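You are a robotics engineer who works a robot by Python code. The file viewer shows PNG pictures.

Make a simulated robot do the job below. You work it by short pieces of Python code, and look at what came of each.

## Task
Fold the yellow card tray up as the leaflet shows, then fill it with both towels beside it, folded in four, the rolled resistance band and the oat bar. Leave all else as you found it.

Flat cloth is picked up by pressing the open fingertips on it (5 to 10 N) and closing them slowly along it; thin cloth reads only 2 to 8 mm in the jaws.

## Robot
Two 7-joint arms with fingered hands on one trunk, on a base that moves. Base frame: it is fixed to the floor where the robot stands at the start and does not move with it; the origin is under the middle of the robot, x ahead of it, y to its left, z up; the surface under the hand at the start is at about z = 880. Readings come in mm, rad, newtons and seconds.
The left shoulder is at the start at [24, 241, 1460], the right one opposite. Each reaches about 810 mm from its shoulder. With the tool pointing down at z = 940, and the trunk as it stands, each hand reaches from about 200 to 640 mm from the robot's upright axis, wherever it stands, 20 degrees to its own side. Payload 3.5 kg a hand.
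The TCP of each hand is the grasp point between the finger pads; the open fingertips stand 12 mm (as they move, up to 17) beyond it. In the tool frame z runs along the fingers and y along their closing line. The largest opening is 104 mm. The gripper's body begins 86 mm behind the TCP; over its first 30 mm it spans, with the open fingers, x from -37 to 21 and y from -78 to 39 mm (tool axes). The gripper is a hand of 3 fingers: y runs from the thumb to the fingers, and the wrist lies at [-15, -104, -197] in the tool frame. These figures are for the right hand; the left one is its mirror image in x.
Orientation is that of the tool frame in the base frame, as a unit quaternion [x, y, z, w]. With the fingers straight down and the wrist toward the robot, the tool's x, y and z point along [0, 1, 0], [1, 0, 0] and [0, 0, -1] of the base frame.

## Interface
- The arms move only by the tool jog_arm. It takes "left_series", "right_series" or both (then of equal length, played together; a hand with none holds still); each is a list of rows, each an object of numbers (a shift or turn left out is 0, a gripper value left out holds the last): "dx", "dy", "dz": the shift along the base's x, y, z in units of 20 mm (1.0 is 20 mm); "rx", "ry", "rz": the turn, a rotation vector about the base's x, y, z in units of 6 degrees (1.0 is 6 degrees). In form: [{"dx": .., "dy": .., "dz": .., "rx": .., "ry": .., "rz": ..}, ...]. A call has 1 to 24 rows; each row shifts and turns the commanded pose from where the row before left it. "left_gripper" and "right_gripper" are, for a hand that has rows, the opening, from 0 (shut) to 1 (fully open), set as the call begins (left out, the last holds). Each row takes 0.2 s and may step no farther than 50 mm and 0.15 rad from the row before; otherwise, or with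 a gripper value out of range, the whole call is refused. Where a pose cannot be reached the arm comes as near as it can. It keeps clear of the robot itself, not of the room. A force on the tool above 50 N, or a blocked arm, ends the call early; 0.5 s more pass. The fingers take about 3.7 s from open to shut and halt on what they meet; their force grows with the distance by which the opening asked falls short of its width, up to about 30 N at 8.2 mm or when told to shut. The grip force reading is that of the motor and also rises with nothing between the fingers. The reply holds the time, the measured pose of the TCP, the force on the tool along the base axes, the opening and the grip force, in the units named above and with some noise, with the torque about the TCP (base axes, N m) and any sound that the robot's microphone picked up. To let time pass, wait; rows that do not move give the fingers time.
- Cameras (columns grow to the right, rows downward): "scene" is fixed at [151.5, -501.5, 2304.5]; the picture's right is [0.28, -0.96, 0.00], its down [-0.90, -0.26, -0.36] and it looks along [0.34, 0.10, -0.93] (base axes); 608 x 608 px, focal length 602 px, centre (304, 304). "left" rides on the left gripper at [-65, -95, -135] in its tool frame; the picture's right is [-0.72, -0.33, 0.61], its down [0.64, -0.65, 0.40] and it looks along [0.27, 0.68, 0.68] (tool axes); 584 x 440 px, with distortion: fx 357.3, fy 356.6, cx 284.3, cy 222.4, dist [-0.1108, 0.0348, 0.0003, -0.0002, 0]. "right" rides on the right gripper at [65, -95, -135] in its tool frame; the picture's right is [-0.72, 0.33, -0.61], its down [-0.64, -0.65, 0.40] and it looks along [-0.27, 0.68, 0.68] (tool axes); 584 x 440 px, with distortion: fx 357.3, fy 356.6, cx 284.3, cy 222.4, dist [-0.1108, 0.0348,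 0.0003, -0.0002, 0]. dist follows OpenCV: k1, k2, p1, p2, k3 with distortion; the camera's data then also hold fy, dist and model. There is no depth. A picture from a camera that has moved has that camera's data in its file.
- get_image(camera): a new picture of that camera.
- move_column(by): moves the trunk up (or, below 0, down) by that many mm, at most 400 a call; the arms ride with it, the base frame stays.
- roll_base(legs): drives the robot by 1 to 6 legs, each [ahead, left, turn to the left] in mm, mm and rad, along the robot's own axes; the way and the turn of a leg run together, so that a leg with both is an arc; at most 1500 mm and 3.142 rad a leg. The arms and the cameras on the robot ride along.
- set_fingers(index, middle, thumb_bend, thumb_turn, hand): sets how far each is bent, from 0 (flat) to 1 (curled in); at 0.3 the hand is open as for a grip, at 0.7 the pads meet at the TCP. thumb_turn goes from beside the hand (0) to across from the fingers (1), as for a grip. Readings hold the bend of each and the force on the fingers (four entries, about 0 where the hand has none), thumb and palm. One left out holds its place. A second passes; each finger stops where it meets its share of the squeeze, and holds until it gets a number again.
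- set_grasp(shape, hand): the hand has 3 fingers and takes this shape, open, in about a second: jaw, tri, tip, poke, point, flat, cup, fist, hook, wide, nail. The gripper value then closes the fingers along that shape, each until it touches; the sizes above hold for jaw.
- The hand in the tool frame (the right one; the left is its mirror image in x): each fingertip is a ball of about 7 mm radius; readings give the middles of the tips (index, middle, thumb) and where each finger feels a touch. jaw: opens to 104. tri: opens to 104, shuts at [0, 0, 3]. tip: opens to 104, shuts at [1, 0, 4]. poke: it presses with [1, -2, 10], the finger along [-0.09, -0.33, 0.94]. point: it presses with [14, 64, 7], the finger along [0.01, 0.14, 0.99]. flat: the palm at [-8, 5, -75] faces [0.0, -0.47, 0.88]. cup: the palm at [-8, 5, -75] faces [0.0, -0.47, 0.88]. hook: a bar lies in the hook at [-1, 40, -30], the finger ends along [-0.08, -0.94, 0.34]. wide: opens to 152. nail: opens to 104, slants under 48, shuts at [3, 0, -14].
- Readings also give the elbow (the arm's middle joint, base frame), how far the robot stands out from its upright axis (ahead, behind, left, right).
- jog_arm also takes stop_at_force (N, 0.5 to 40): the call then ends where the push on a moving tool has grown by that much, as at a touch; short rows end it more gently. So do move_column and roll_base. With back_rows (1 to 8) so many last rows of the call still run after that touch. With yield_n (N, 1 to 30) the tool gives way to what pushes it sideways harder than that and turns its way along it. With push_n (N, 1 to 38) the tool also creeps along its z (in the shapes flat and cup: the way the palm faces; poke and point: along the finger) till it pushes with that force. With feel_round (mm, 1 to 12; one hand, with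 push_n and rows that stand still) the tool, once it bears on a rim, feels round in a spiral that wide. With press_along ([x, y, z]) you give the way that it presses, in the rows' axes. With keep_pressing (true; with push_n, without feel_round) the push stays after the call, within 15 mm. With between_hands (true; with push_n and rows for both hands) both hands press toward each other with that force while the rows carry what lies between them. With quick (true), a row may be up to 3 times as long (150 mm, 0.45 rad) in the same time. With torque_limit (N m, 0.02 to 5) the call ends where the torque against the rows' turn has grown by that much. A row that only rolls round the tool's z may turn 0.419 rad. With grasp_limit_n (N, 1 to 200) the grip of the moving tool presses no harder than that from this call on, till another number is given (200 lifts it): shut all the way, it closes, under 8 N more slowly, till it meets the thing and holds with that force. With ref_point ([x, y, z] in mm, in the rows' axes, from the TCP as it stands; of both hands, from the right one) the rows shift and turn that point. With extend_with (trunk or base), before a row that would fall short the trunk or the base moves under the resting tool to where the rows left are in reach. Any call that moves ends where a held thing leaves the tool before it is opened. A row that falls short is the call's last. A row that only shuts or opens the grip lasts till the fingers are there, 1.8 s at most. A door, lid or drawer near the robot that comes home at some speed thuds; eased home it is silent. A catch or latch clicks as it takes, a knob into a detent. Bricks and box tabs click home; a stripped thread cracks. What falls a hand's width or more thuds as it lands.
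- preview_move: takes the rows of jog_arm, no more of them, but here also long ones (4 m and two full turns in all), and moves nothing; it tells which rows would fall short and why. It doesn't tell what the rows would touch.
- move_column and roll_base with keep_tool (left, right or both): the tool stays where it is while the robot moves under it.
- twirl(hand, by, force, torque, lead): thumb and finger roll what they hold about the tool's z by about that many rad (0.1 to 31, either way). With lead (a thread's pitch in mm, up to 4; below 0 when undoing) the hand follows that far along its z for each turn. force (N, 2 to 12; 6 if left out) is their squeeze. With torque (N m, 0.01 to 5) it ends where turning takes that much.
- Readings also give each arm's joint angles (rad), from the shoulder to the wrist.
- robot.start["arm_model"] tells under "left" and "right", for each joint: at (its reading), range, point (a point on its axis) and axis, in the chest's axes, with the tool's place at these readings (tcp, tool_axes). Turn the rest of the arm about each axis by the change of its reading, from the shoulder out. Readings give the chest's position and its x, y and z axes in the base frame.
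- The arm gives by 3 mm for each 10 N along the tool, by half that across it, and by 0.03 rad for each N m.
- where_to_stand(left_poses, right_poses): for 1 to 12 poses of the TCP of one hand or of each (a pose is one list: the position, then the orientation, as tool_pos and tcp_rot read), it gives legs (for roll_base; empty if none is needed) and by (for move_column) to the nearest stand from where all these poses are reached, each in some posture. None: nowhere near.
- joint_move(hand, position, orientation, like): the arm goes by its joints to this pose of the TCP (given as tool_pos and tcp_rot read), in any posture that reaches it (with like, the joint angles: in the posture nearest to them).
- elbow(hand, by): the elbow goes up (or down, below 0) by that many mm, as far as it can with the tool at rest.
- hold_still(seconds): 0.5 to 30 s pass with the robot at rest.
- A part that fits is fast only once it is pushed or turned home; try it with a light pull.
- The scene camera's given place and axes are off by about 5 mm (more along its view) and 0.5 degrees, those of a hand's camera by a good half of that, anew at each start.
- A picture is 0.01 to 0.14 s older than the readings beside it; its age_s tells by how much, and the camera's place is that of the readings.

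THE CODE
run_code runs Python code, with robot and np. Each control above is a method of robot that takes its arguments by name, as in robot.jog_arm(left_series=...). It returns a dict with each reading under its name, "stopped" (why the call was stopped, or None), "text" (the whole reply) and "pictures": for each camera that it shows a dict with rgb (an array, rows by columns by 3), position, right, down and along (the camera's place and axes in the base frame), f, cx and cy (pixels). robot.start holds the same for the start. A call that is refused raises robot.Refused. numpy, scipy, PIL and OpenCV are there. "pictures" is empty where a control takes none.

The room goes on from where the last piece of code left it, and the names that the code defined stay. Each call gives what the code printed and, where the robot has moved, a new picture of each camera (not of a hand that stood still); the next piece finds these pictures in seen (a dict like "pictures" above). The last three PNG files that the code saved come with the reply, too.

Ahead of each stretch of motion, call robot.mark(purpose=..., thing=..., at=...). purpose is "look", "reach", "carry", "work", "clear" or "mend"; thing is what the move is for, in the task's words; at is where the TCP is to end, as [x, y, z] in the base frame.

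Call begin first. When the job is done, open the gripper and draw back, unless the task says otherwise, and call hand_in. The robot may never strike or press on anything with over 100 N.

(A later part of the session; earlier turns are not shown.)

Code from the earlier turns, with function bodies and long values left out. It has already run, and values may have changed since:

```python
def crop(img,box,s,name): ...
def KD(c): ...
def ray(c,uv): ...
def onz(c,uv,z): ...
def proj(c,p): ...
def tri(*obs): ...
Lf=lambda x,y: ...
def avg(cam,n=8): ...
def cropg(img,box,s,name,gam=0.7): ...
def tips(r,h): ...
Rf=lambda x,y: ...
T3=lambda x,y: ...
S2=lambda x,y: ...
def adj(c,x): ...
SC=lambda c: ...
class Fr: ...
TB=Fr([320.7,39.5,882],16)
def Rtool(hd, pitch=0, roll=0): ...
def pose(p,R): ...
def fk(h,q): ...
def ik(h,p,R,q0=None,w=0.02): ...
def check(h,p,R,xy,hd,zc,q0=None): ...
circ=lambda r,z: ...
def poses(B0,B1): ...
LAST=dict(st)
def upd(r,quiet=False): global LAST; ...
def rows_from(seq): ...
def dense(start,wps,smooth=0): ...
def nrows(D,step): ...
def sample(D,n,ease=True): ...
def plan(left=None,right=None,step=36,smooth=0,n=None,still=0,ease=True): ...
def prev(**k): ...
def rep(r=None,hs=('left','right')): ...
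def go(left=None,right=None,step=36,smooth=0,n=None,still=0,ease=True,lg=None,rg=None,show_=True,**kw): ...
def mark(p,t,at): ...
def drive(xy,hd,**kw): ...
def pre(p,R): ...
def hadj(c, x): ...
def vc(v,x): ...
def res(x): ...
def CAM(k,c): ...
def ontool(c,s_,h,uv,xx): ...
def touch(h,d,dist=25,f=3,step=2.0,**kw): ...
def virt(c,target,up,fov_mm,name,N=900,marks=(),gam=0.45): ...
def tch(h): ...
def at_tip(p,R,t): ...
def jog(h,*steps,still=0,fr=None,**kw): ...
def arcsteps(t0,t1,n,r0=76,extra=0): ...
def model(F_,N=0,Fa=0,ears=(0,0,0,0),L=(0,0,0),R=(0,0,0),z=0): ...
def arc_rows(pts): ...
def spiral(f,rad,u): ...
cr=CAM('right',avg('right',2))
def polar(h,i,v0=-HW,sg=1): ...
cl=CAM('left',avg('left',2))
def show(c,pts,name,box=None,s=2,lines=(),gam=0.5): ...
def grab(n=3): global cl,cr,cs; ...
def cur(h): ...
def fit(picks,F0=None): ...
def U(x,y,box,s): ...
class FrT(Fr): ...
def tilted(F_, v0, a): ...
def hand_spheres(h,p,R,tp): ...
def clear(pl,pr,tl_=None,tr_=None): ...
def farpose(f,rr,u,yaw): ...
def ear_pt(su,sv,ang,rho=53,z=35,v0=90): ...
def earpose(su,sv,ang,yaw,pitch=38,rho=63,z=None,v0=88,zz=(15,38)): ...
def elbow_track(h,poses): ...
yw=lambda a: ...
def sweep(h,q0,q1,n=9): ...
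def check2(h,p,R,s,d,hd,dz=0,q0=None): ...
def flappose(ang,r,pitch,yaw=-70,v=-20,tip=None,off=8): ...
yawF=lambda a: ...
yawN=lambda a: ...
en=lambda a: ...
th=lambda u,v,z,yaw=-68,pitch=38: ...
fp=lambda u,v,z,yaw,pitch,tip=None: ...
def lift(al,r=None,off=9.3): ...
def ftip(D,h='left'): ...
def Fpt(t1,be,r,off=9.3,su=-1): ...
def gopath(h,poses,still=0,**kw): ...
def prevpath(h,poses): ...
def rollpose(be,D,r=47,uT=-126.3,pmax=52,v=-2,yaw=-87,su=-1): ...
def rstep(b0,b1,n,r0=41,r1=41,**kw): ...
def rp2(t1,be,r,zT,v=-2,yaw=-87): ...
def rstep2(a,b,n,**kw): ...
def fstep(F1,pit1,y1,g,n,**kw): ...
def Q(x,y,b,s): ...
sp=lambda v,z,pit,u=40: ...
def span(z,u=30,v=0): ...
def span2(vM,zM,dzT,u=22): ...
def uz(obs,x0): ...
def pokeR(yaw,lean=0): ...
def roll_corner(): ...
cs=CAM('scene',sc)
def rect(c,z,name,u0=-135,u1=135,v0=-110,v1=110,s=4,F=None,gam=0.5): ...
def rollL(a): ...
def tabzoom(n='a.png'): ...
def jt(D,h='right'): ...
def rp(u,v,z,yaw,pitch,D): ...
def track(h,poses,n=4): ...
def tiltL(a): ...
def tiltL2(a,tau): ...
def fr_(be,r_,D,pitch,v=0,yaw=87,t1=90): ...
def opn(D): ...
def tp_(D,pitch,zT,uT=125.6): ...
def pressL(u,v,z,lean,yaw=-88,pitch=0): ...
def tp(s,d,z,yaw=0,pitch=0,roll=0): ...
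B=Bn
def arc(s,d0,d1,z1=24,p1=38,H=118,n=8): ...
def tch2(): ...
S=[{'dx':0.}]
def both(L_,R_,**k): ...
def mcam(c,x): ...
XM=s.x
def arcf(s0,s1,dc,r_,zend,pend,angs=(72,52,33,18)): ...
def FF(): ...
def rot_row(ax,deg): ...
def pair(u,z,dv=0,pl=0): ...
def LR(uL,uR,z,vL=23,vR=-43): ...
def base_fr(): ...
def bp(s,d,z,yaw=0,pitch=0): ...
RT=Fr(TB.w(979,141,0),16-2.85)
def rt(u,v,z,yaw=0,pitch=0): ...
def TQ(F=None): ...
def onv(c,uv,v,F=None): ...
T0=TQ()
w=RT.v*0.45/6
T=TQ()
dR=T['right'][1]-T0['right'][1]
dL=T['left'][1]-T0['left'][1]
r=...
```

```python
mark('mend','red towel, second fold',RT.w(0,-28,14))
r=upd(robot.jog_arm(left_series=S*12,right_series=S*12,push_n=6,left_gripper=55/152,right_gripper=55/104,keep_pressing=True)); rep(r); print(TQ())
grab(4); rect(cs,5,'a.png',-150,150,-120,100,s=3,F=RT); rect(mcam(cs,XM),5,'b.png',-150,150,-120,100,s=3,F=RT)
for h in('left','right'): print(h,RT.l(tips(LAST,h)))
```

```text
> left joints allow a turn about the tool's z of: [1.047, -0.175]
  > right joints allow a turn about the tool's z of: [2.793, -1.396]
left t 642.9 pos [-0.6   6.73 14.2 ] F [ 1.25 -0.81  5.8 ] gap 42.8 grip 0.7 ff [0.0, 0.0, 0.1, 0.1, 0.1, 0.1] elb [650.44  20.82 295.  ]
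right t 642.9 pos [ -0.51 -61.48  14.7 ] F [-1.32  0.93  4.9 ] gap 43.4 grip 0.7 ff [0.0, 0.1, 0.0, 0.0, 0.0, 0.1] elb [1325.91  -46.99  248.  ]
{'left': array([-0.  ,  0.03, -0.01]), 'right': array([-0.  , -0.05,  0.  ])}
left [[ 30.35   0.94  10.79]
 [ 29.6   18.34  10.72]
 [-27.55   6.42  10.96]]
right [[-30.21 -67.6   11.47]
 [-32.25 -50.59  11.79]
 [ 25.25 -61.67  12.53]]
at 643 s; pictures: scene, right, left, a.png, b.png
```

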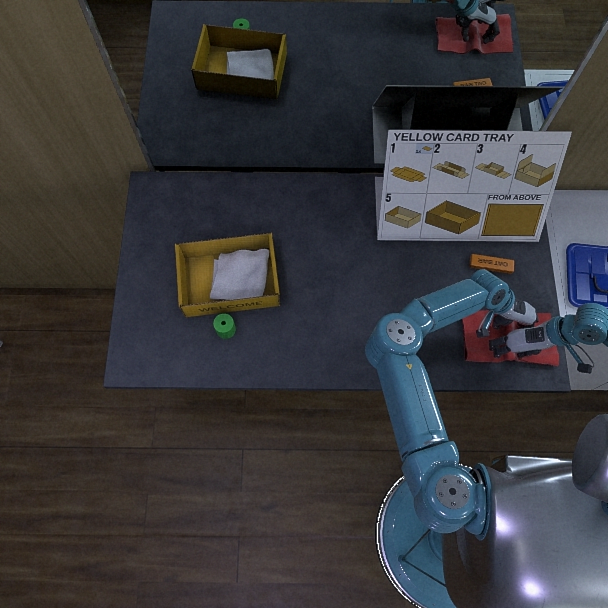

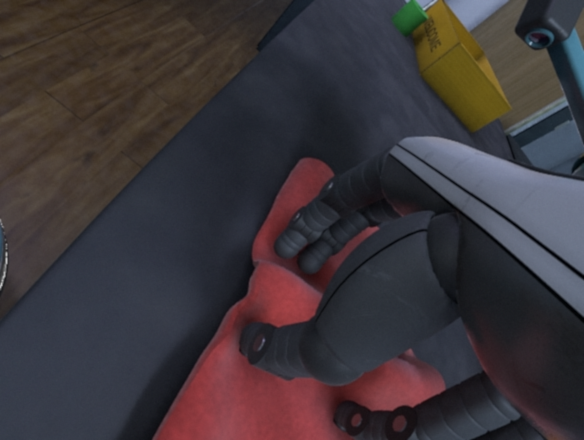

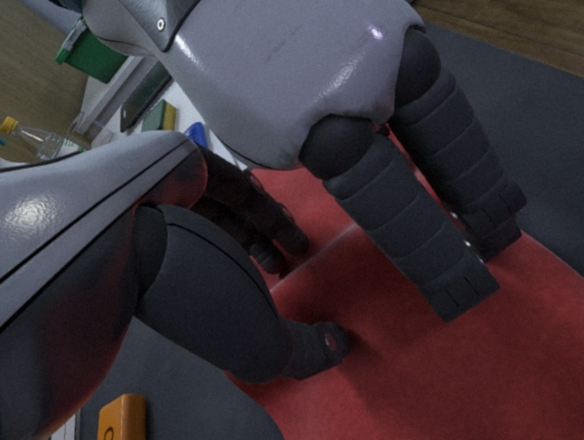

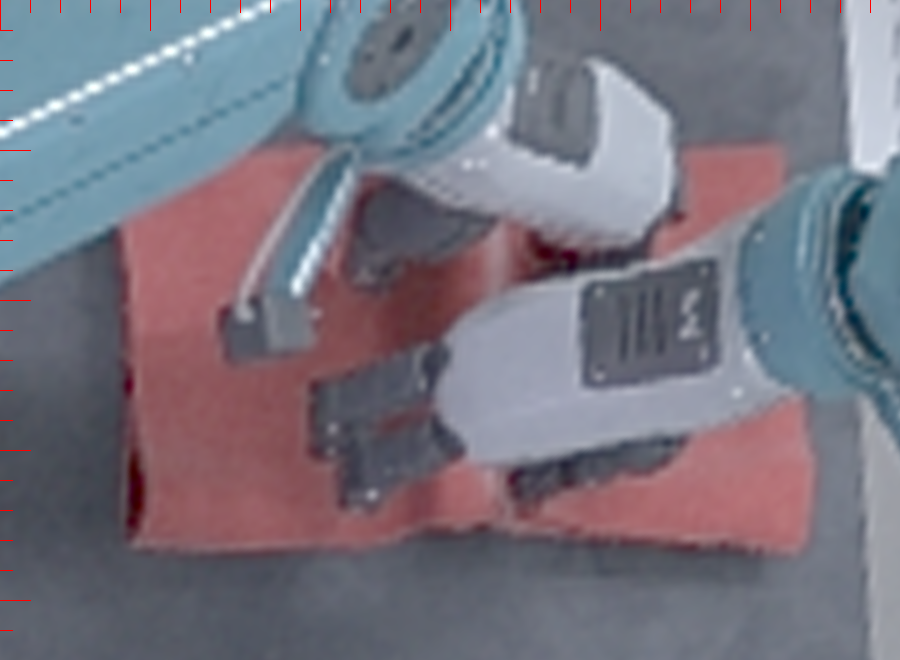

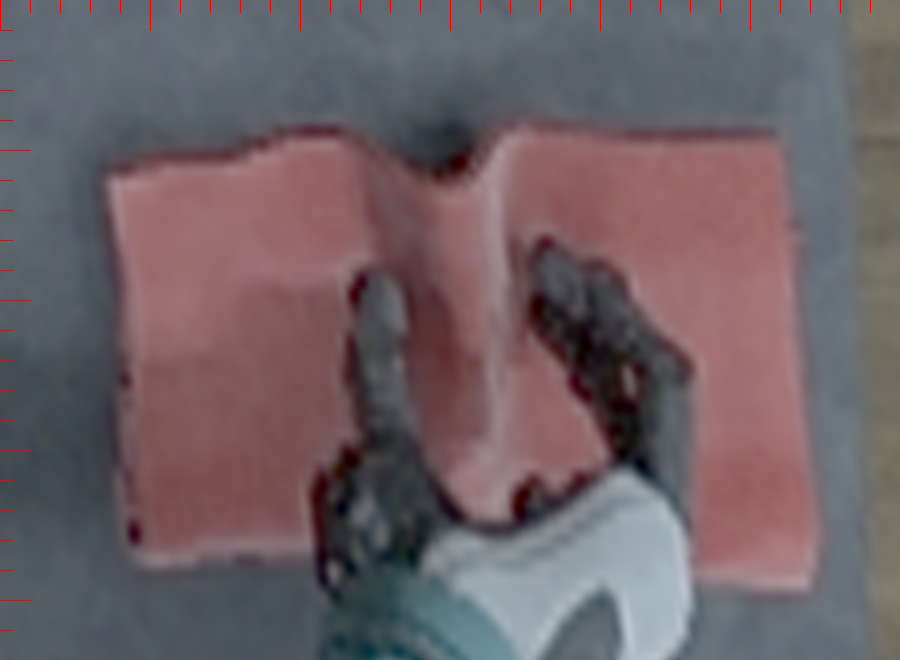

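```python
r=go(left=[rt(-0.6,6.5,27,-90,1.2),rt(-3.8,6,27,-90,1.2),rt(-3.8,6,17.5,-90,1.2)],right=[rt(-0.5,-61,27,90,0.9),rt(4.3,-61,27,90,0.9),rt(4.3,-61,17.5,90,0.9)],n=7,lg=50/152,rg=50/104,show_=False)
r=upd(robot.jog_arm(left_series=S*9,right_series=S*9,push_n=8,keep_pressing=True)); rep(r); T=TQ(); print(T)
dR=T['right'][1]-T0['right'][1]; dL=T['left'][1]-T0['left'][1]; print(dL,dR)
for h in('left','right'): print(h,RT.l(tips(LAST,h)))
grab(3); rect(cs,5,'a.png',-150,150,-120,100,s=3,F=RT); rect(mcam(cs,XM),5,'b.png',-150,150,-120,100,s=3,F=RT);
```

```text
> left joints allow a turn about the tool's z of: [1.047, -0.175]
  > right joints allow a turn about the tool's z of: [2.793, -1.396]
left t 647.0 pos [-4.72  5.33 13.9 ] F [-1.69 -0.22  7.9 ] gap 50.1 grip 0.1 ff [0.0, 0.1, 0.0, 0.0, 0.0, 0.0] elb [646.04  20.   293.  ]
right t 647.0 pos [  4.15 -60.    14.5 ] F [1.67 0.12 8.5 ] gap 49.8 grip 0.1 ff [0.0, 0.0, 0.0, 0.0, 0.0, 0.0] elb [1327.83  -47.54  248.  ]
{'left': array([-0.02,  0.06,  0.02]), 'right': array([ 0.06, -0.12, -0.01])}
0.019475556117263718 -0.055513925555152575
left [[ 27.84  -0.99  10.22]
 [ 27.35  16.01  10.65]
 [-38.67   5.36  10.44]]
right [[-27.88 -65.76  10.94]
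 [-27.65 -49.36  11.36]
 [ 36.4  -60.04  10.85]]
at 647 s; pictures: scene, right, left, a.png, b.png
```

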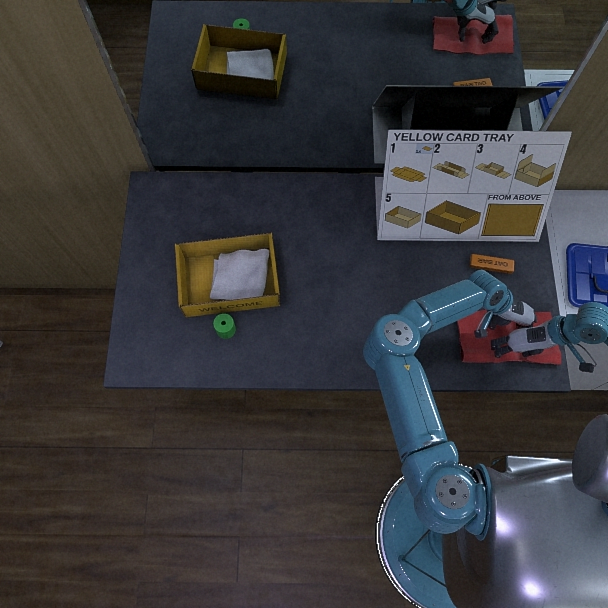

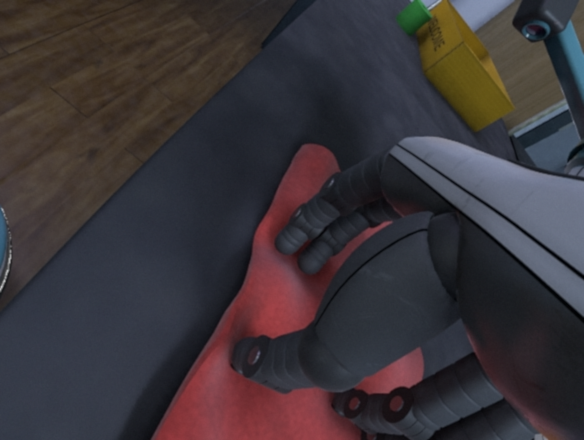

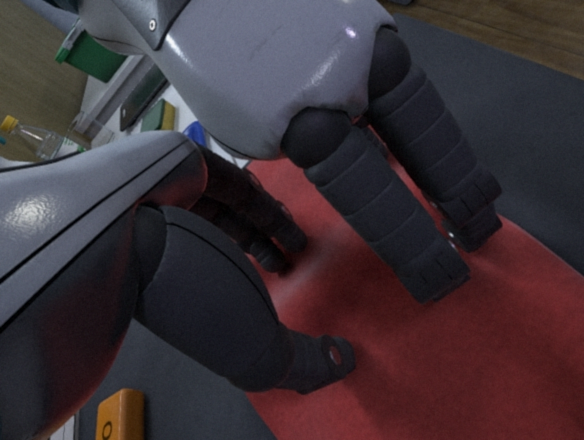

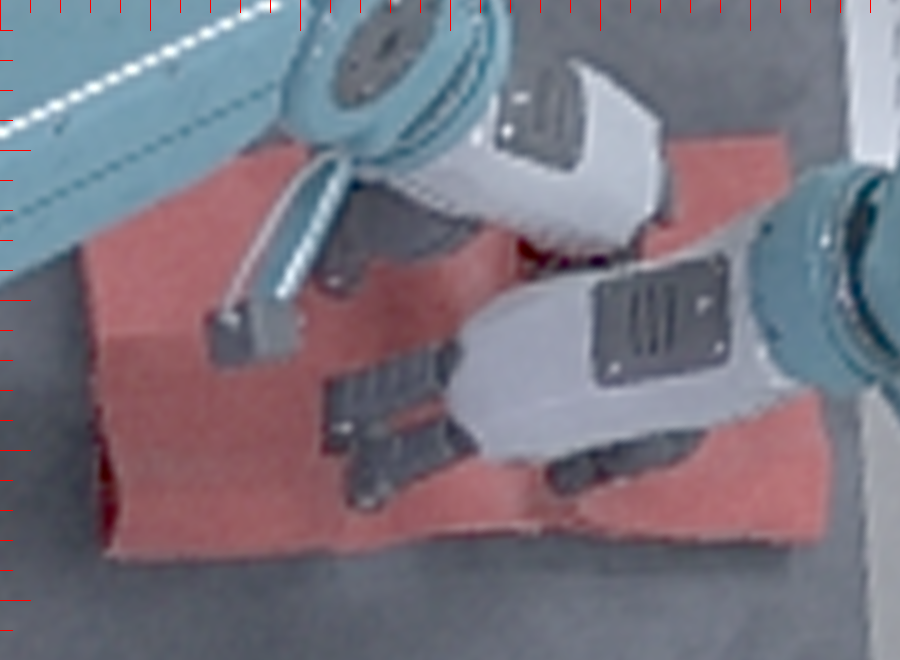

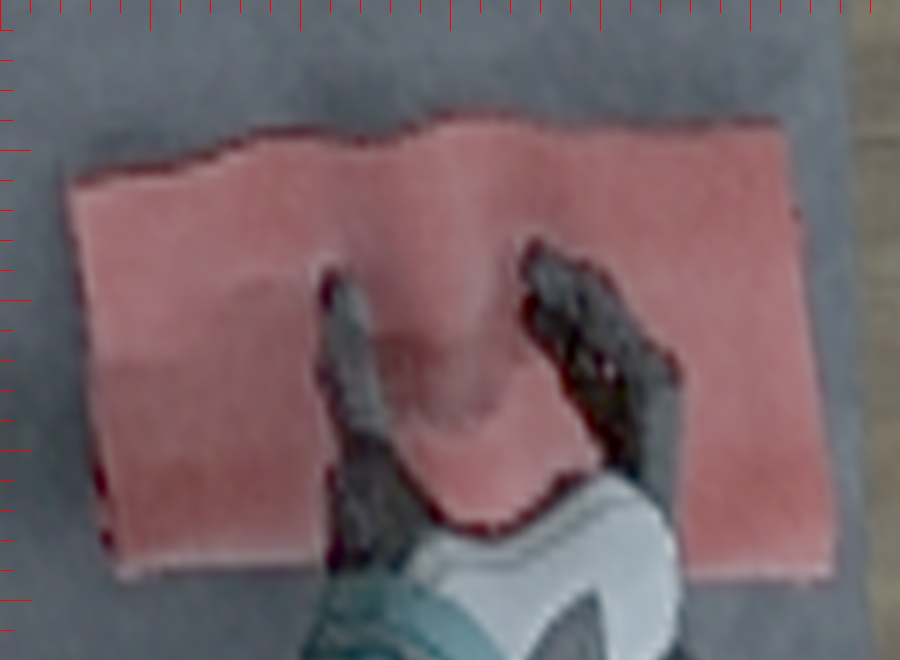

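```python
mark('work','red towel, second fold',RT.w(0,-28,14))
r=upd(robot.jog_arm(left_series=S*17,right_series=S*17,push_n=8,left_gripper=0,right_gripper=0,grasp_limit_n=7.5)); rep(r); print(TQ())
for h in('left','right'): print(h,RT.l(tips(LAST,h)))
grab(3); rect(cs,5,'a.png',-150,150,-120,100,s=3,F=RT); rect(mcam(cs,XM),5,'b.png',-150,150,-120,100,s=3,F=RT);
```

```text
> left joints allow a turn about the tool's z of: [1.047, -0.175]
  > right joints allow a turn about the tool's z of: [2.793, -1.396]
left t 653.0 pos [-3.25  4.16 14.1 ] F [ 1.68 -2.04  7.8 ] gap 5.9 grip 7.3 ff [0.1, 0.1, 0.0, 0.0, 0.1, 0.0] elb [644.8   19.32 293.  ]
right t 653.0 pos [  3.08 -59.75  15.1 ] F [-0.67  2.42  7.3 ] gap 5.0 grip 7.6 ff [0.0, 0.0, 0.0, 0.0, 0.0, 0.0] elb [1326.87  -47.27  248.  ]
{'left': array([-0.04, -0.01, -0.02]), 'right': array([ 0.04, -0.07,  0.01])}
left [[  4.58  -2.09   9.96]
 [  2.74  15.4   10.82]
 [-19.39   3.75  11.38]]
right [[ -0.53 -66.75  10.71]
 [ -3.05 -49.57  11.04]
 [ 21.72 -58.7   11.55]]
at 653 s; pictures: scene, right, left, a.png, b.png
```

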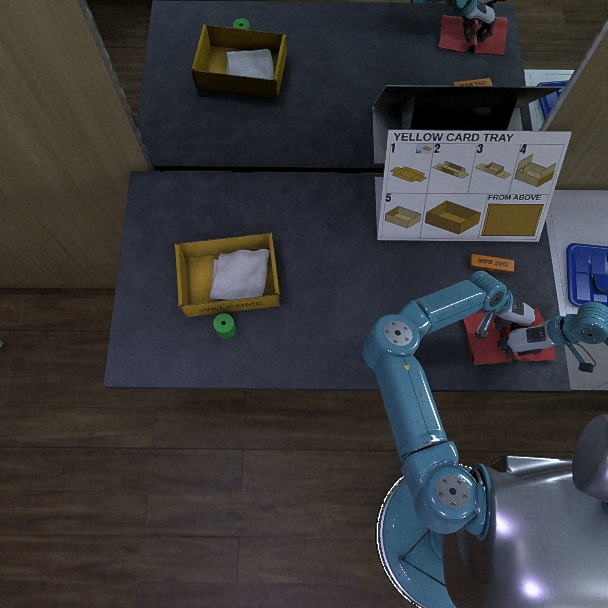

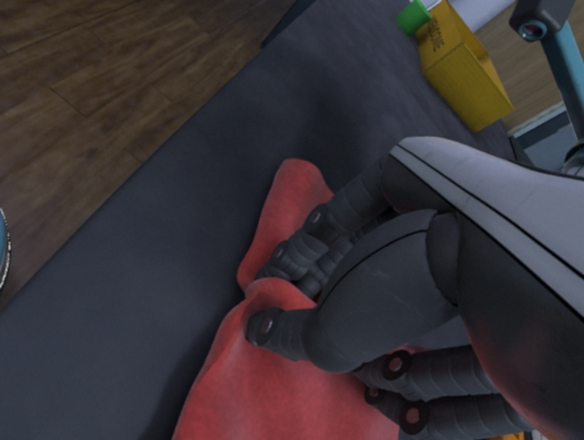

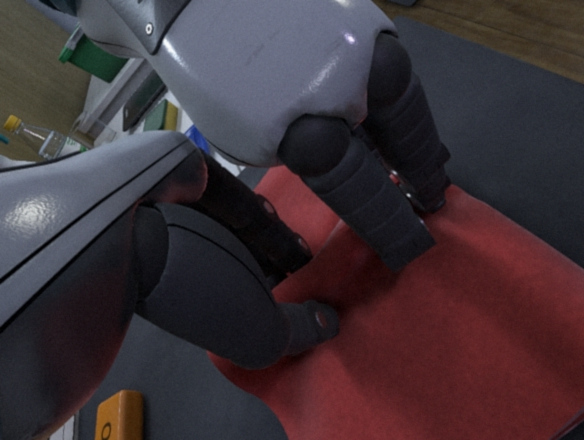

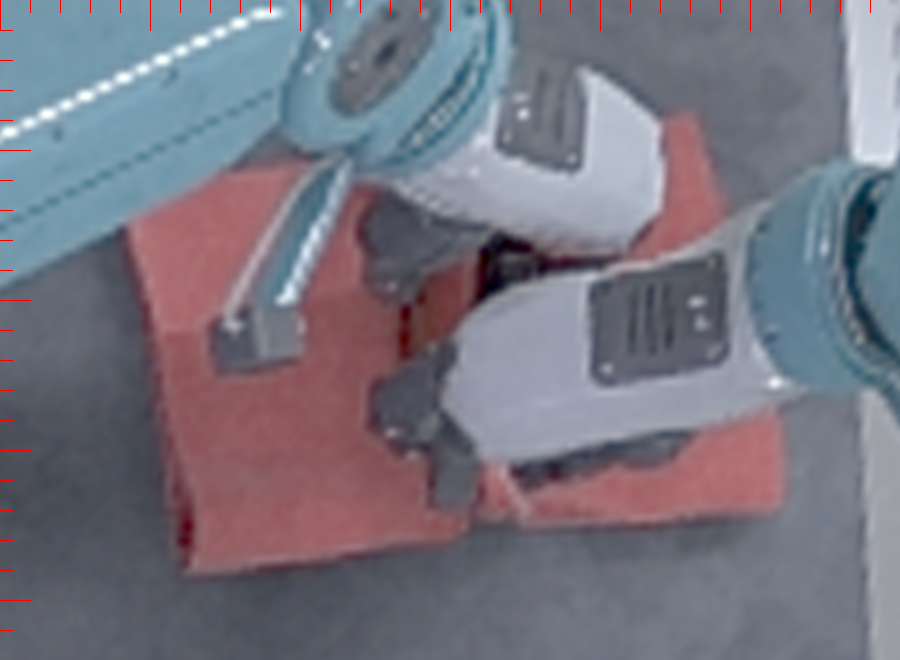

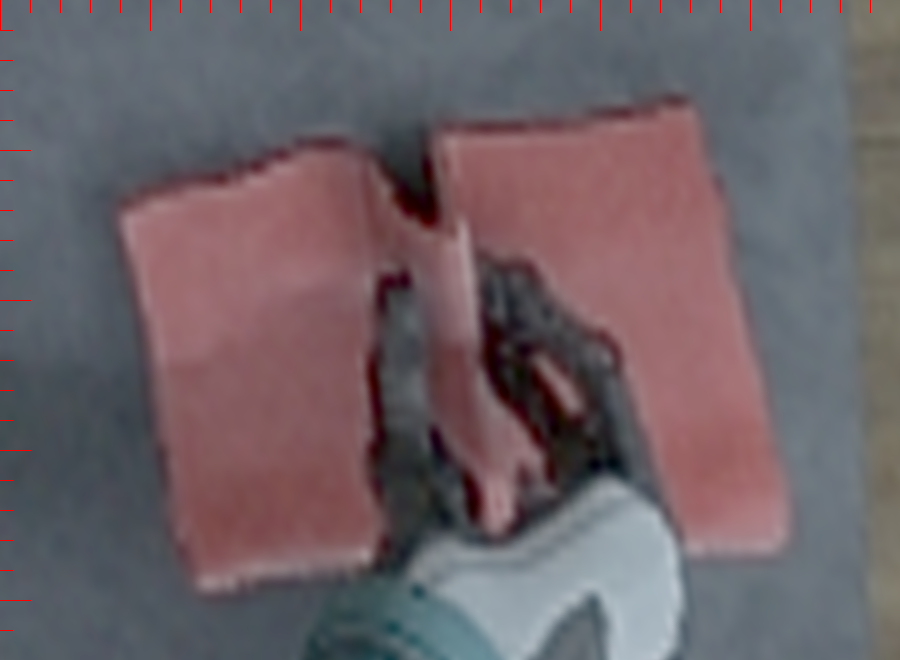

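```python
mark('mend','red towel, second fold',RT.w(0,-28,14))
r=upd(robot.jog_arm(left_series=S*12,right_series=S*12,push_n=4,left_gripper=55/152,right_gripper=55/104,keep_pressing=True)); rep(r)
r=go(left=[rt(-3,6,30,-90,1.0)],right=[rt(3,-61,30,90,0.8)],n=4,still=1)
grab(4); rect(cs,7,'a.png',-150,150,-120,100,s=3,F=RT); rect(mcam(cs,XM),7,'b.png',-150,150,-120,100,s=3,F=RT)
for h in('left','right'): print(h,RT.l(tips(LAST,h)))
```

```text
> left joints allow a turn about the tool's z of: [1.047, -0.175]
  > right joints allow a turn about the tool's z of: [2.793, -1.396]
left t 656.5 pos [-3.75  5.1  14.5 ] F [0.85 0.11 3.9 ] gap 43.4 grip 0.2 ff [0.2, 0.0, 0.0, 0.0, 0.1, 0.1] elb [644.8   19.32 293.  ]
right t 656.5 pos [  4.03 -60.49  14.9 ] F [-1.03  0.45  4.  ] gap 44.0 grip 0.4 ff [0.0, 0.0, 0.0, 0.0, 0.1, 0.0] elb [1327.56  -48.5   247.  ]
  > left joints allow a turn about the tool's z of: [1.047, -0.175]
  > right joints allow a turn about the tool's z of: [2.793, -1.396]
left t 657.8 pos [-4.25  6.04 30.1 ] F [-0.76  0.69 -0.1 ] gap 53.2 grip 0.2 ff [0.0, 0.1, 0.0, 0.0, 0.0, 0.0] elb [642.88  19.87 301.  ]
right t 657.8 pos [  2.95 -60.75  31.1 ] F [-0.01  0.41  0.1 ] gap 53.5 grip 0.0 ff [0.0, 0.1, 0.1, 0.1, 0.0, 0.0] elb [1329.35  -45.9   255.  ]
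left [[ 30.91   0.43  26.71]
 [ 29.95  17.33  27.08]
 [-38.8    6.75  27.51]]
right [[-30.53 -66.96  27.13]
 [-32.47 -49.15  27.21]
 [ 37.01 -61.26  27.88]]
at 658 s; pictures: scene, right, left, a.png, b.png
```

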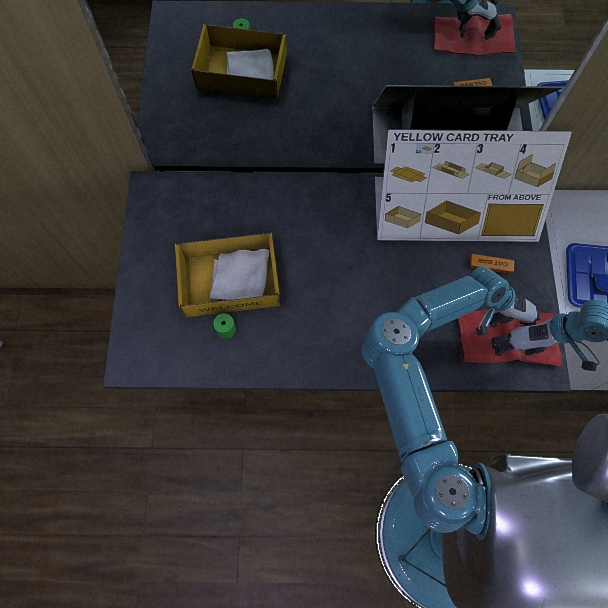

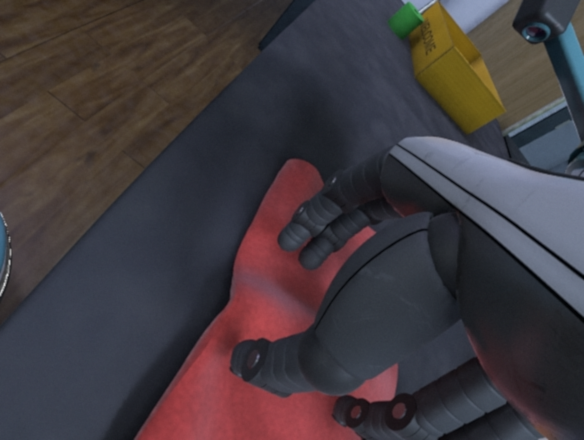

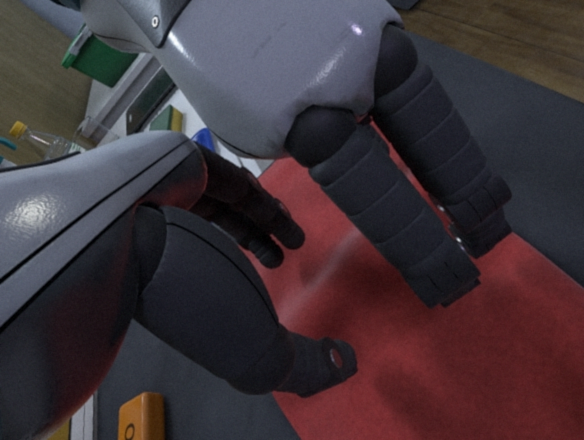

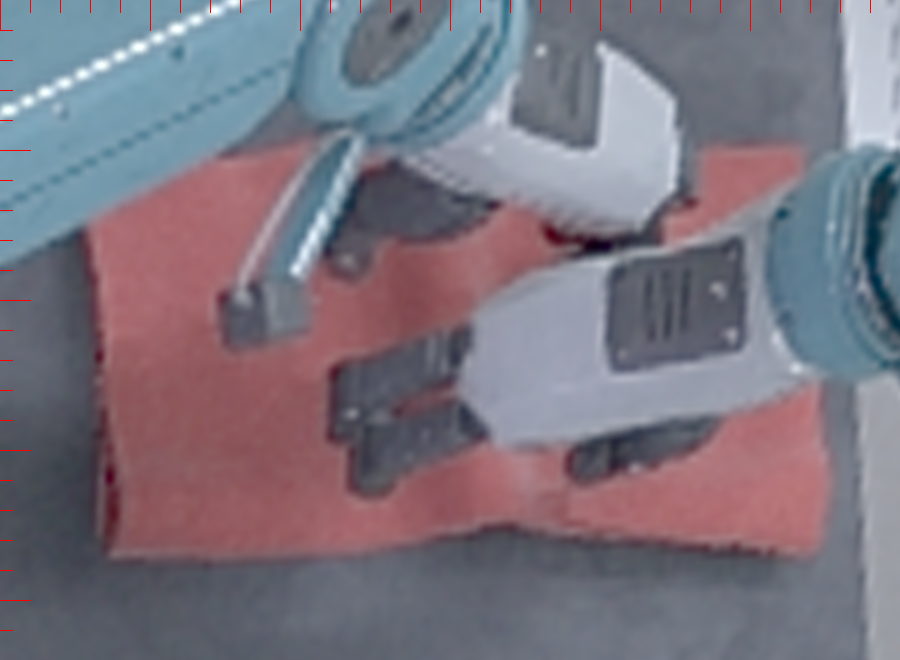

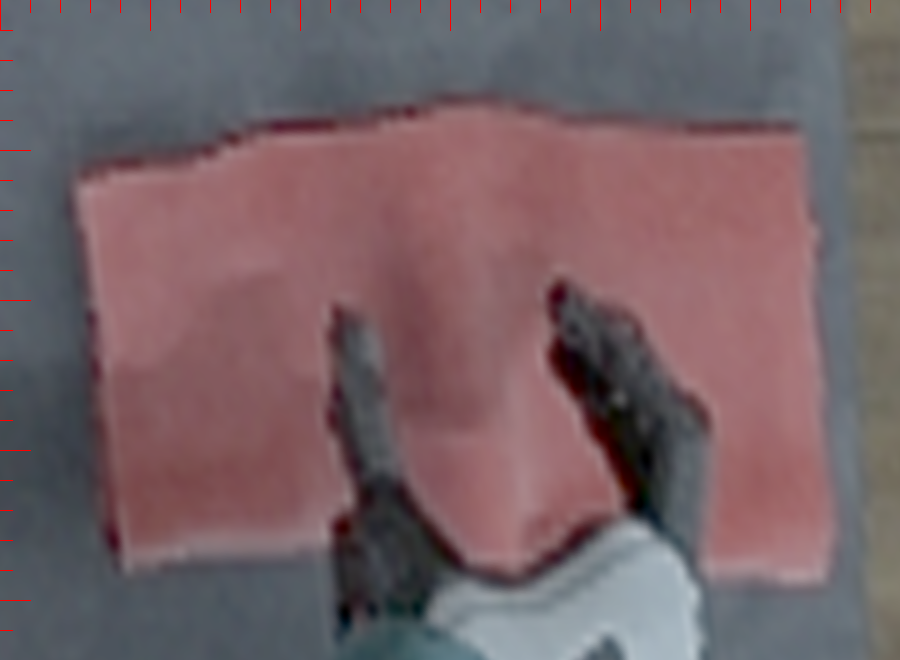

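```python
r=go(left=[rt(-0.8,6,24,-90,1.0),rt(-0.8,6,17.5,-90,1.0)],right=[rt(1.3,-61,24,90,0.6),rt(1.3,-61,17.5,90,0.6)],n=4,show_=False)
r=upd(robot.jog_arm(left_series=S*8,right_series=S*8,push_n=8,keep_pressing=True)); rep(r); T=TQ(); print(T)
tl,tr=RT.l(tips(LAST,'left')),RT.l(tips(LAST,'right')); print(tl,tr)
cL=(tl[:2].mean(0)+tl[2])/2; cR=(tr[:2].mean(0)+tr[2])/2; ang=np.degrees(np.arctan2(cR[0]-cL[0],cL[1]-cR[1])); print(cL,cR,ang)
if abs(ang-2.3)<2:
    mark('work','red towel, second fold',RT.w(0,-28,14))
    r=upd(robot.jog_arm(left_series=S*17,right_series=S*17,push_n=8,left_gripper=0,right_gripper=0,grasp_limit_n=7.5)); rep(r); print(TQ())
    for h in('left','right'): print(h,RT.l(tips(LAST,h)))
grab(3); rect(cs,7,'a.png',-150,150,-120,100,s=3,F=RT); rect(mcam(cs,XM),7,'b.png',-150,150,-120,100,s=3,F=RT);
```

```text
> left joints allow a turn about the tool's z of: [1.047, -0.175]
  > right joints allow a turn about the tool's z of: [2.793, -1.396]
left t 661.1 pos [-0.18  6.73 14.2 ] F [-0.82 -0.43  8.4 ] gap 56.0 grip 0.0 ff [0.1, 0.0, 0.0, 0.0, 0.1, 0.0] elb [651.12  19.59 291.  ]
right t 661.1 pos [  0.87 -61.29  14.7 ] F [0.07 0.29 7.1 ] gap 54.3 grip 0.1 ff [0.0, 0.0, 0.1, 0.1, 0.0, 0.0] elb [1325.64  -47.95  246.  ]
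{'left': array([-0.03,  0.02,  0.01]), 'right': array([ 0.01, -0.06, -0.01])}
[[ 33.65   0.63   8.84]
 [ 35.49  17.62  10.37]
 [-36.56   6.55  11.93]] [[-32.61 -67.48  10.75]
 [-33.24 -49.78  11.49]
 [ 36.34 -61.8   12.31]]
[-1.    7.84 10.77] [  1.71 -60.21  11.71] 2.272831513772624
  > left joints allow a turn about the tool's z of: [1.047, -0.175]
  > right joints allow a turn about the tool's z of: [2.793, -1.396]
left t 667.3 pos [ 0.85  5.46 14.5 ] F [ 0.13 -2.08  7.8 ] gap 2.2 grip 8.0 ff [0.0, 0.0, 0.1, 0.0, 0.0, 0.0] elb [651.12  19.59 291.  ]
right t 667.3 pos [  0.71 -60.64  14.9 ] F [-0.64  0.35  8.2 ] gap 9.0 grip 7.2 ff [0.0, 0.0, 0.0, 0.0, 0.1, 0.0] elb [1325.64  -47.95  246.  ]
{'left': array([-0.03, -0.01,  0.01]), 'right': array([ 0.02, -0.2 ,  0.03])}
left [[  7.3    0.84   9.78]
 [  6.14  15.85  10.47]
 [-16.09   6.32  10.39]]
right [[ -7.84 -65.23  11.21]
 [ -6.44 -49.43  10.62]
 [ 19.66 -60.05  10.64]]
at 667 s; pictures: scene, right, left, a.png, b.png
```

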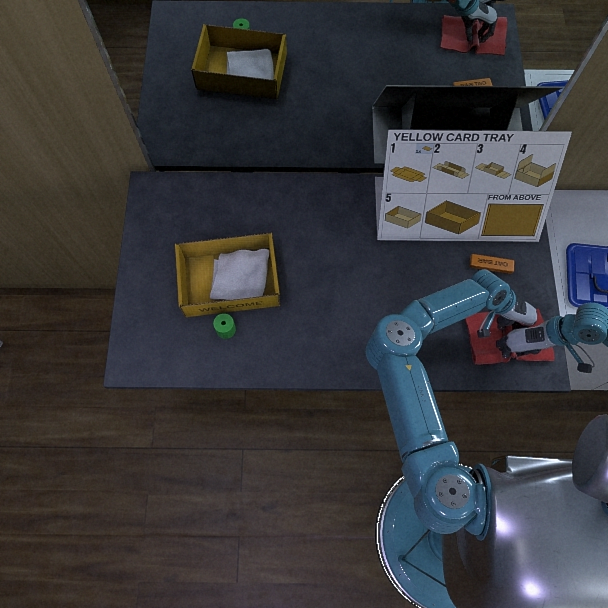

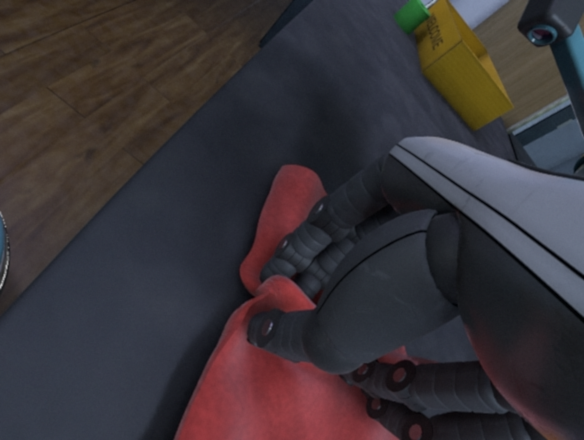

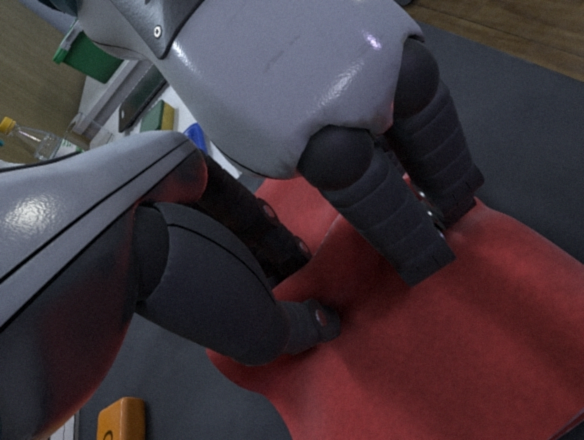

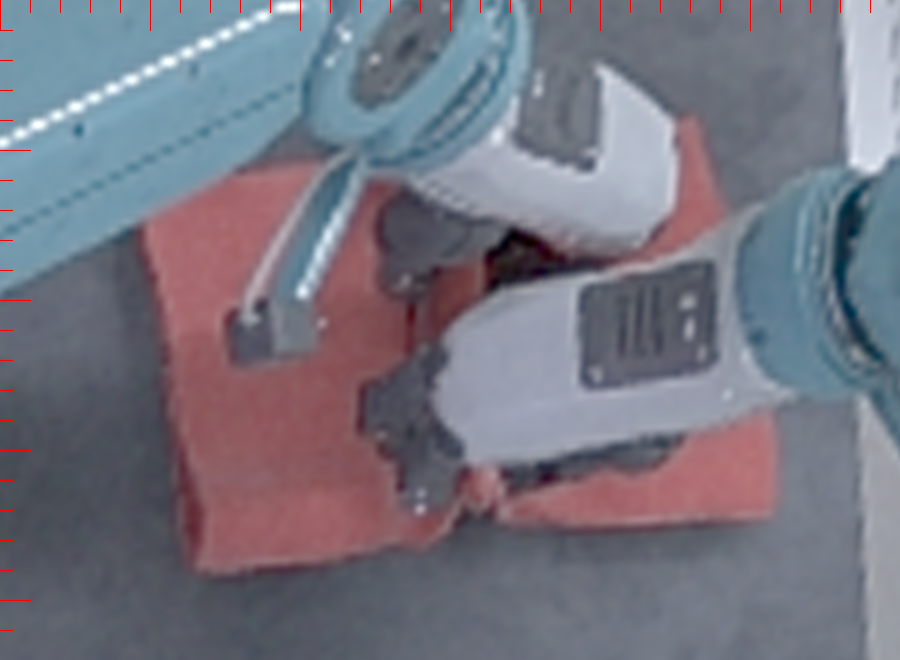

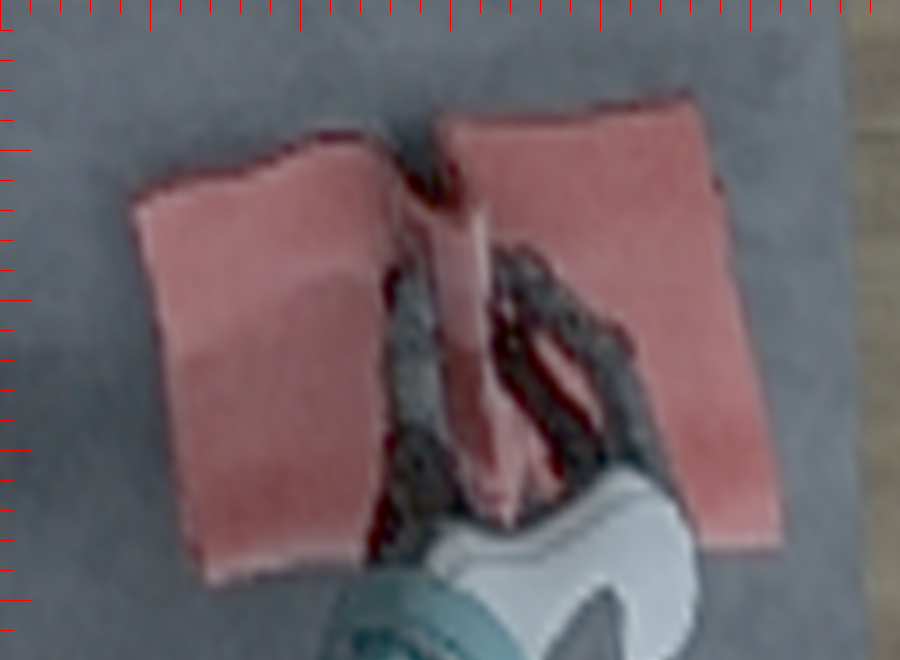

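```python
Fb=base_fr(); print(Fb.l(RT.w(0,-28,0)), Fb.hd, RT.hd)
def pb(s,d,z): return (Fb.w(s,d+33,z),Rtool(Fb.hd-90,0)),(Fb.w(s+1,d-33,z),Rtool(Fb.hd+90,0))
c0=Fb.l(RT.w(0,-27.5,0))
W=[pb(c0[0],c0[1],60),pb(c0[0]+5,c0[1]+5,140),pb(55,480,195),pb(110,496,205)]
L_=[w[0] for w in W]; R_=[w[1] for w in W]
prev(left=L_,right=R_,step=22,smooth=2)
```

```text
[  1.21 456.57   0.  ] 12.433184154338864 13.15
preview 14 every row is in reach
left fingertips at the last pose, as now bent (base frame): [[789.0, -965.0, 1082.0], [804.0, -961.0, 1083.0], [789.0, -942.0, 1083.0]]
right fingertips at the last pose, as now bent (base frame): [[722.0, -969.0, 1084.0], [738.0, -966.0, 1084.0], [734.0, -994.0, 1085.0]]
at 667 s; pictures: scene
```

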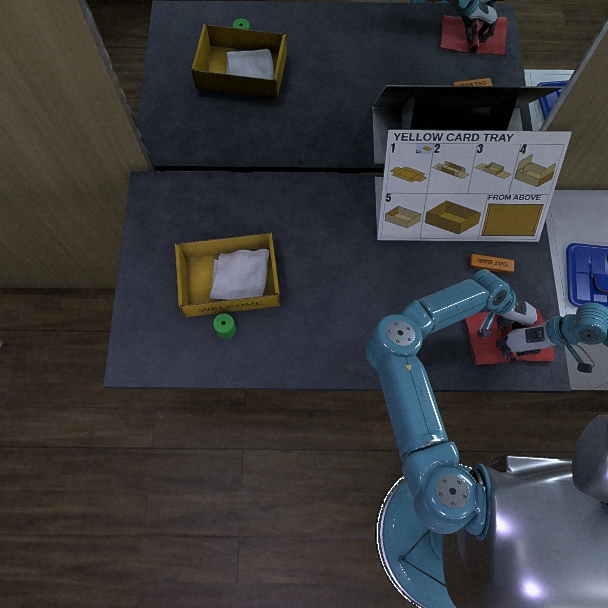

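```python
W2=W+[pb(110,496,180),pb(0,496,135),pb(-65,496,88),pb(-80,496,55)]
prev(left=[w[0] for w in W2],right=[w[1] for w in W2],n=24,smooth=1)
mark('carry','red towel',B.w(0,-10,55))
r=upd(robot.jog_arm(left_series=S*2,right_series=S*2,left_gripper=0,right_gripper=0,grasp_limit_n=15))
r=go(left=L_,right=R_,step=22,smooth=2,still=2)
```

```text
preview 24 every row is in reach
left fingertips at the last pose, as now bent (base frame): [[748.0, -780.0, 932.0], [764.0, -775.0, 933.0], [748.0, -756.0, 933.0]]
right fingertips at the last pose, as now bent (base frame): [[681.0, -783.0, 934.0], [697.0, -781.0, 934.0], [693.0, -808.0, 935.0]]
  > left joints allow a turn about the tool's z of: [0.349, -1.571]
  > right joints allow a turn about the tool's z of: [2.793, -1.396]
left t 671.9 pos [108.9   42.86 206.  ] F [ 0.72 -0.89 -0.4 ] gap 0.0 grip 15.0 ff [0.1, 0.1, 0.0, 0.0, 0.1, 0.0] elb [765.96  28.27 385.  ]
right t 671.9 pos [110.66 -23.89 205.5 ] F [-1.19  1.92  0.3 ] gap 0.0 grip 14.9 ff [0.0, 0.0, 0.1, 0.0, 0.0, 0.0] elb [1389.76  -67.38  338.  ]
at 672 s; pictures: scene, right, left
```

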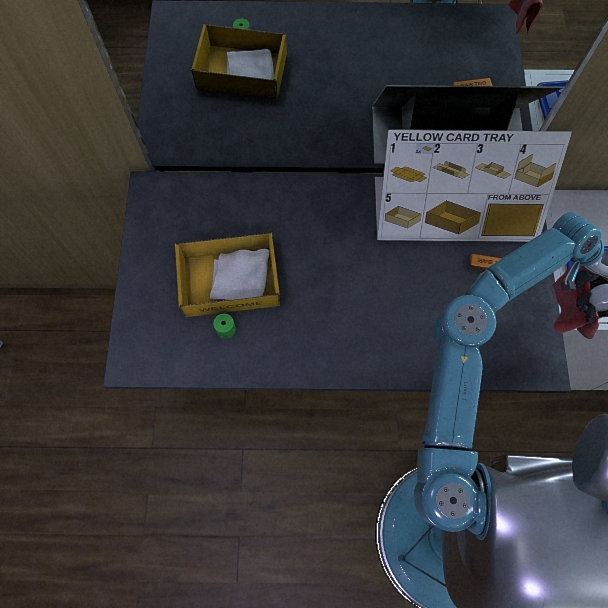

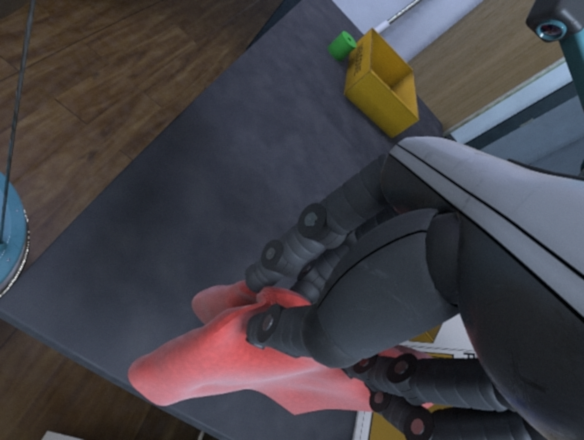

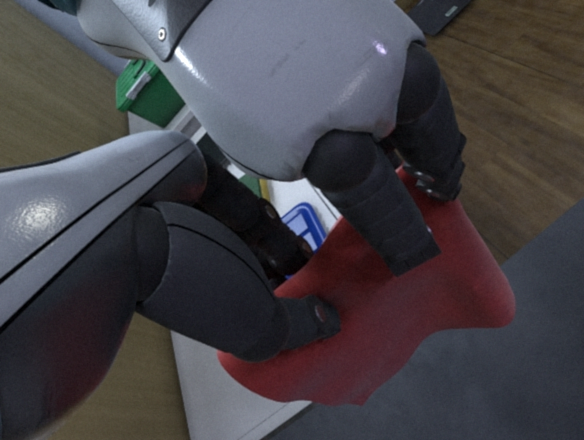

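```python
xy=B.w(65,-508,0); print(TB.l(xy))
r=drive(xy,B.hd); FRM=B; rep(r)
grab(3); cm=mcam(cs,XM)
show(cs,[],'a.png',box=(160,200,400,380),s=4); show(cs,[],'b.png',box=(180,0,380,110),s=5)
```

```text
[ 417.72 -220.86    0.  ]
base [231.0, -431.5, 0.393] [ 428.03 -216.05    0.  ] None
left t 676.8 pos [186.88  19.97 205.3 ] F [ 1.58 -1.88 -0.3 ] gap 0.0 grip 15.3 ff [0.1, 0.1, 0.0, 0.0, 0.1, 0.1] elb [179.65 113.17 385.  ]
right t 676.8 pos [188.73 -46.94 205.3 ] F [-1.61  2.33  0.5 ] gap 0.0 grip 15.5 ff [0.0, 0.0, 0.0, 0.0, 0.0, 0.1] elb [810.43 128.91 338.  ]
at 677 s; pictures: scene, right, left, a.png, b.png
```

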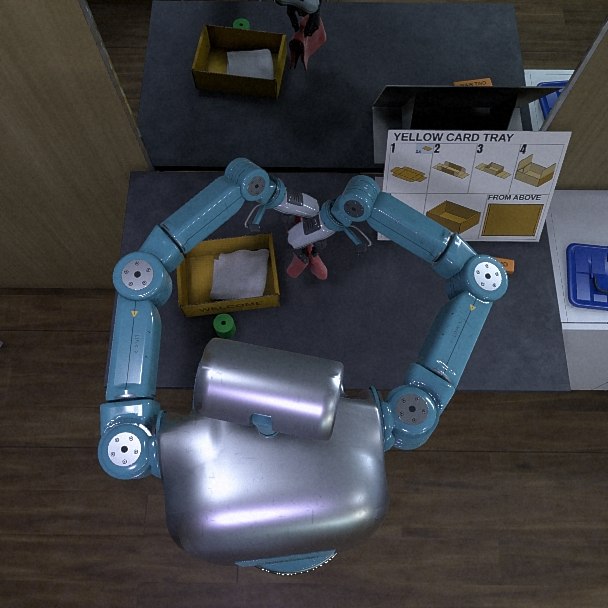

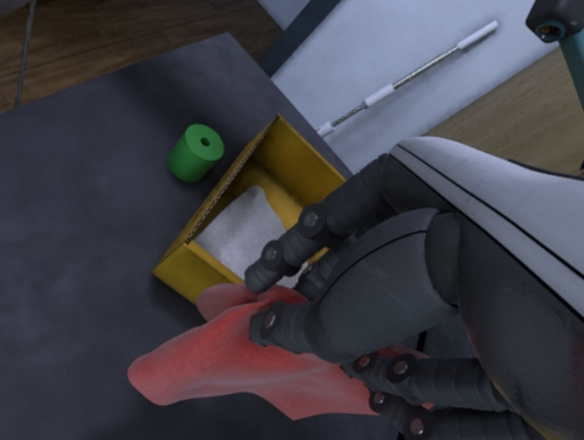

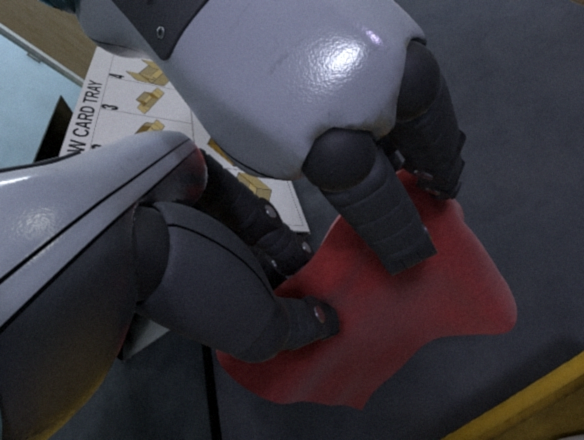

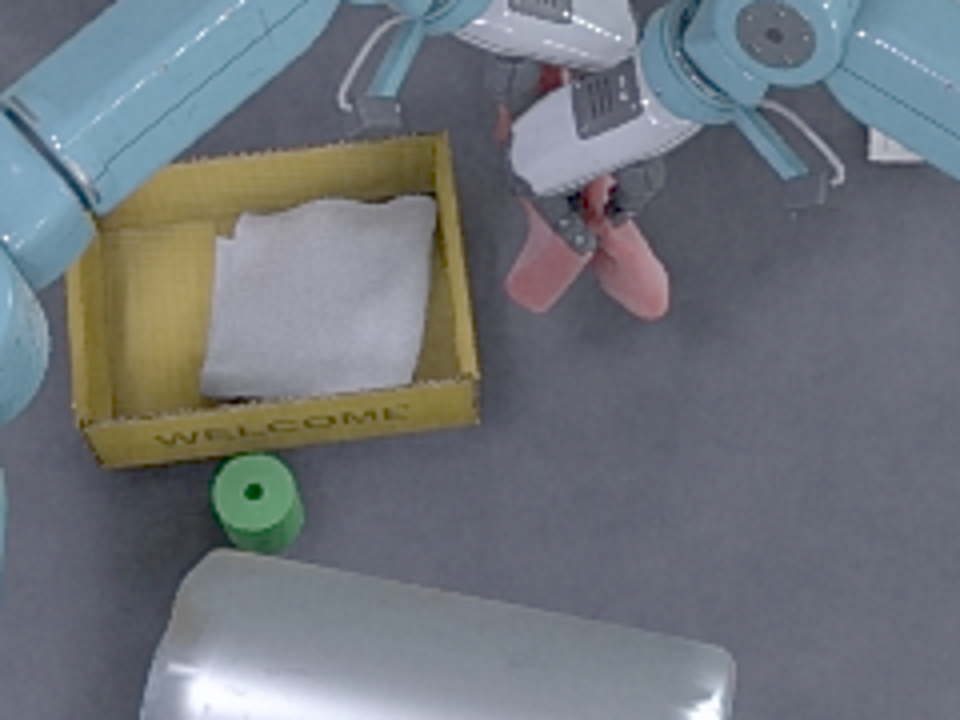

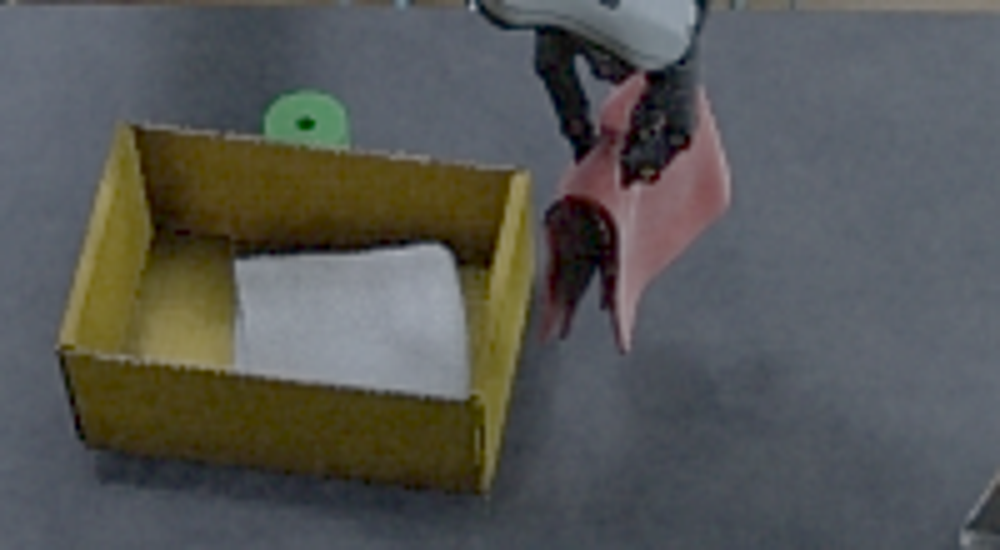

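```python
rim=[B.w(u,v,78) for u,v in ((-108,-81),(108,-81),(108,81),(-108,81),(-108,-81))]
show(cr,[],'a.png',box=(100,80,400,340),s=3,lines=[rim]); show(cs,[],'b.png',box=(160,200,400,380),s=4,lines=[rim])
bs=(160,200,400,380); bm=(180,0,380,110)
print('near right',[ (B.l(p),e) for p,e in [tri((cr,(133,380)),(cs,Q(655,316,bs,4)))]])
print('near left',[ (B.l(p),e) for p,e in [tri((cl,(508,331)),(cs,Q(528,305,bs,4)))]])
print('far left',[ (B.l(p),e) for p,e in [tri((cl,(362,408)),(cm,Q(545,342,bm,5)))]])
print('far right',[ (B.l(p),e) for p,e in [tri((cr,(295,420)),(cm,Q(626,352,bm,5)))]])
```

```text
near right [(array([230.43, -58.25,  81.46]), array([0.18, 0.18]))]
near left [(array([153.98, -39.89,  75.11]), array([2.03, 2.03]))]
far left [(array([153.36,  64.33, 100.86]), array([2.57, 2.57]))]
far right [(array([197.63,  63.85,  98.4 ]), array([2.09, 2.09]))]
at 677 s; pictures: a.png, b.png
```

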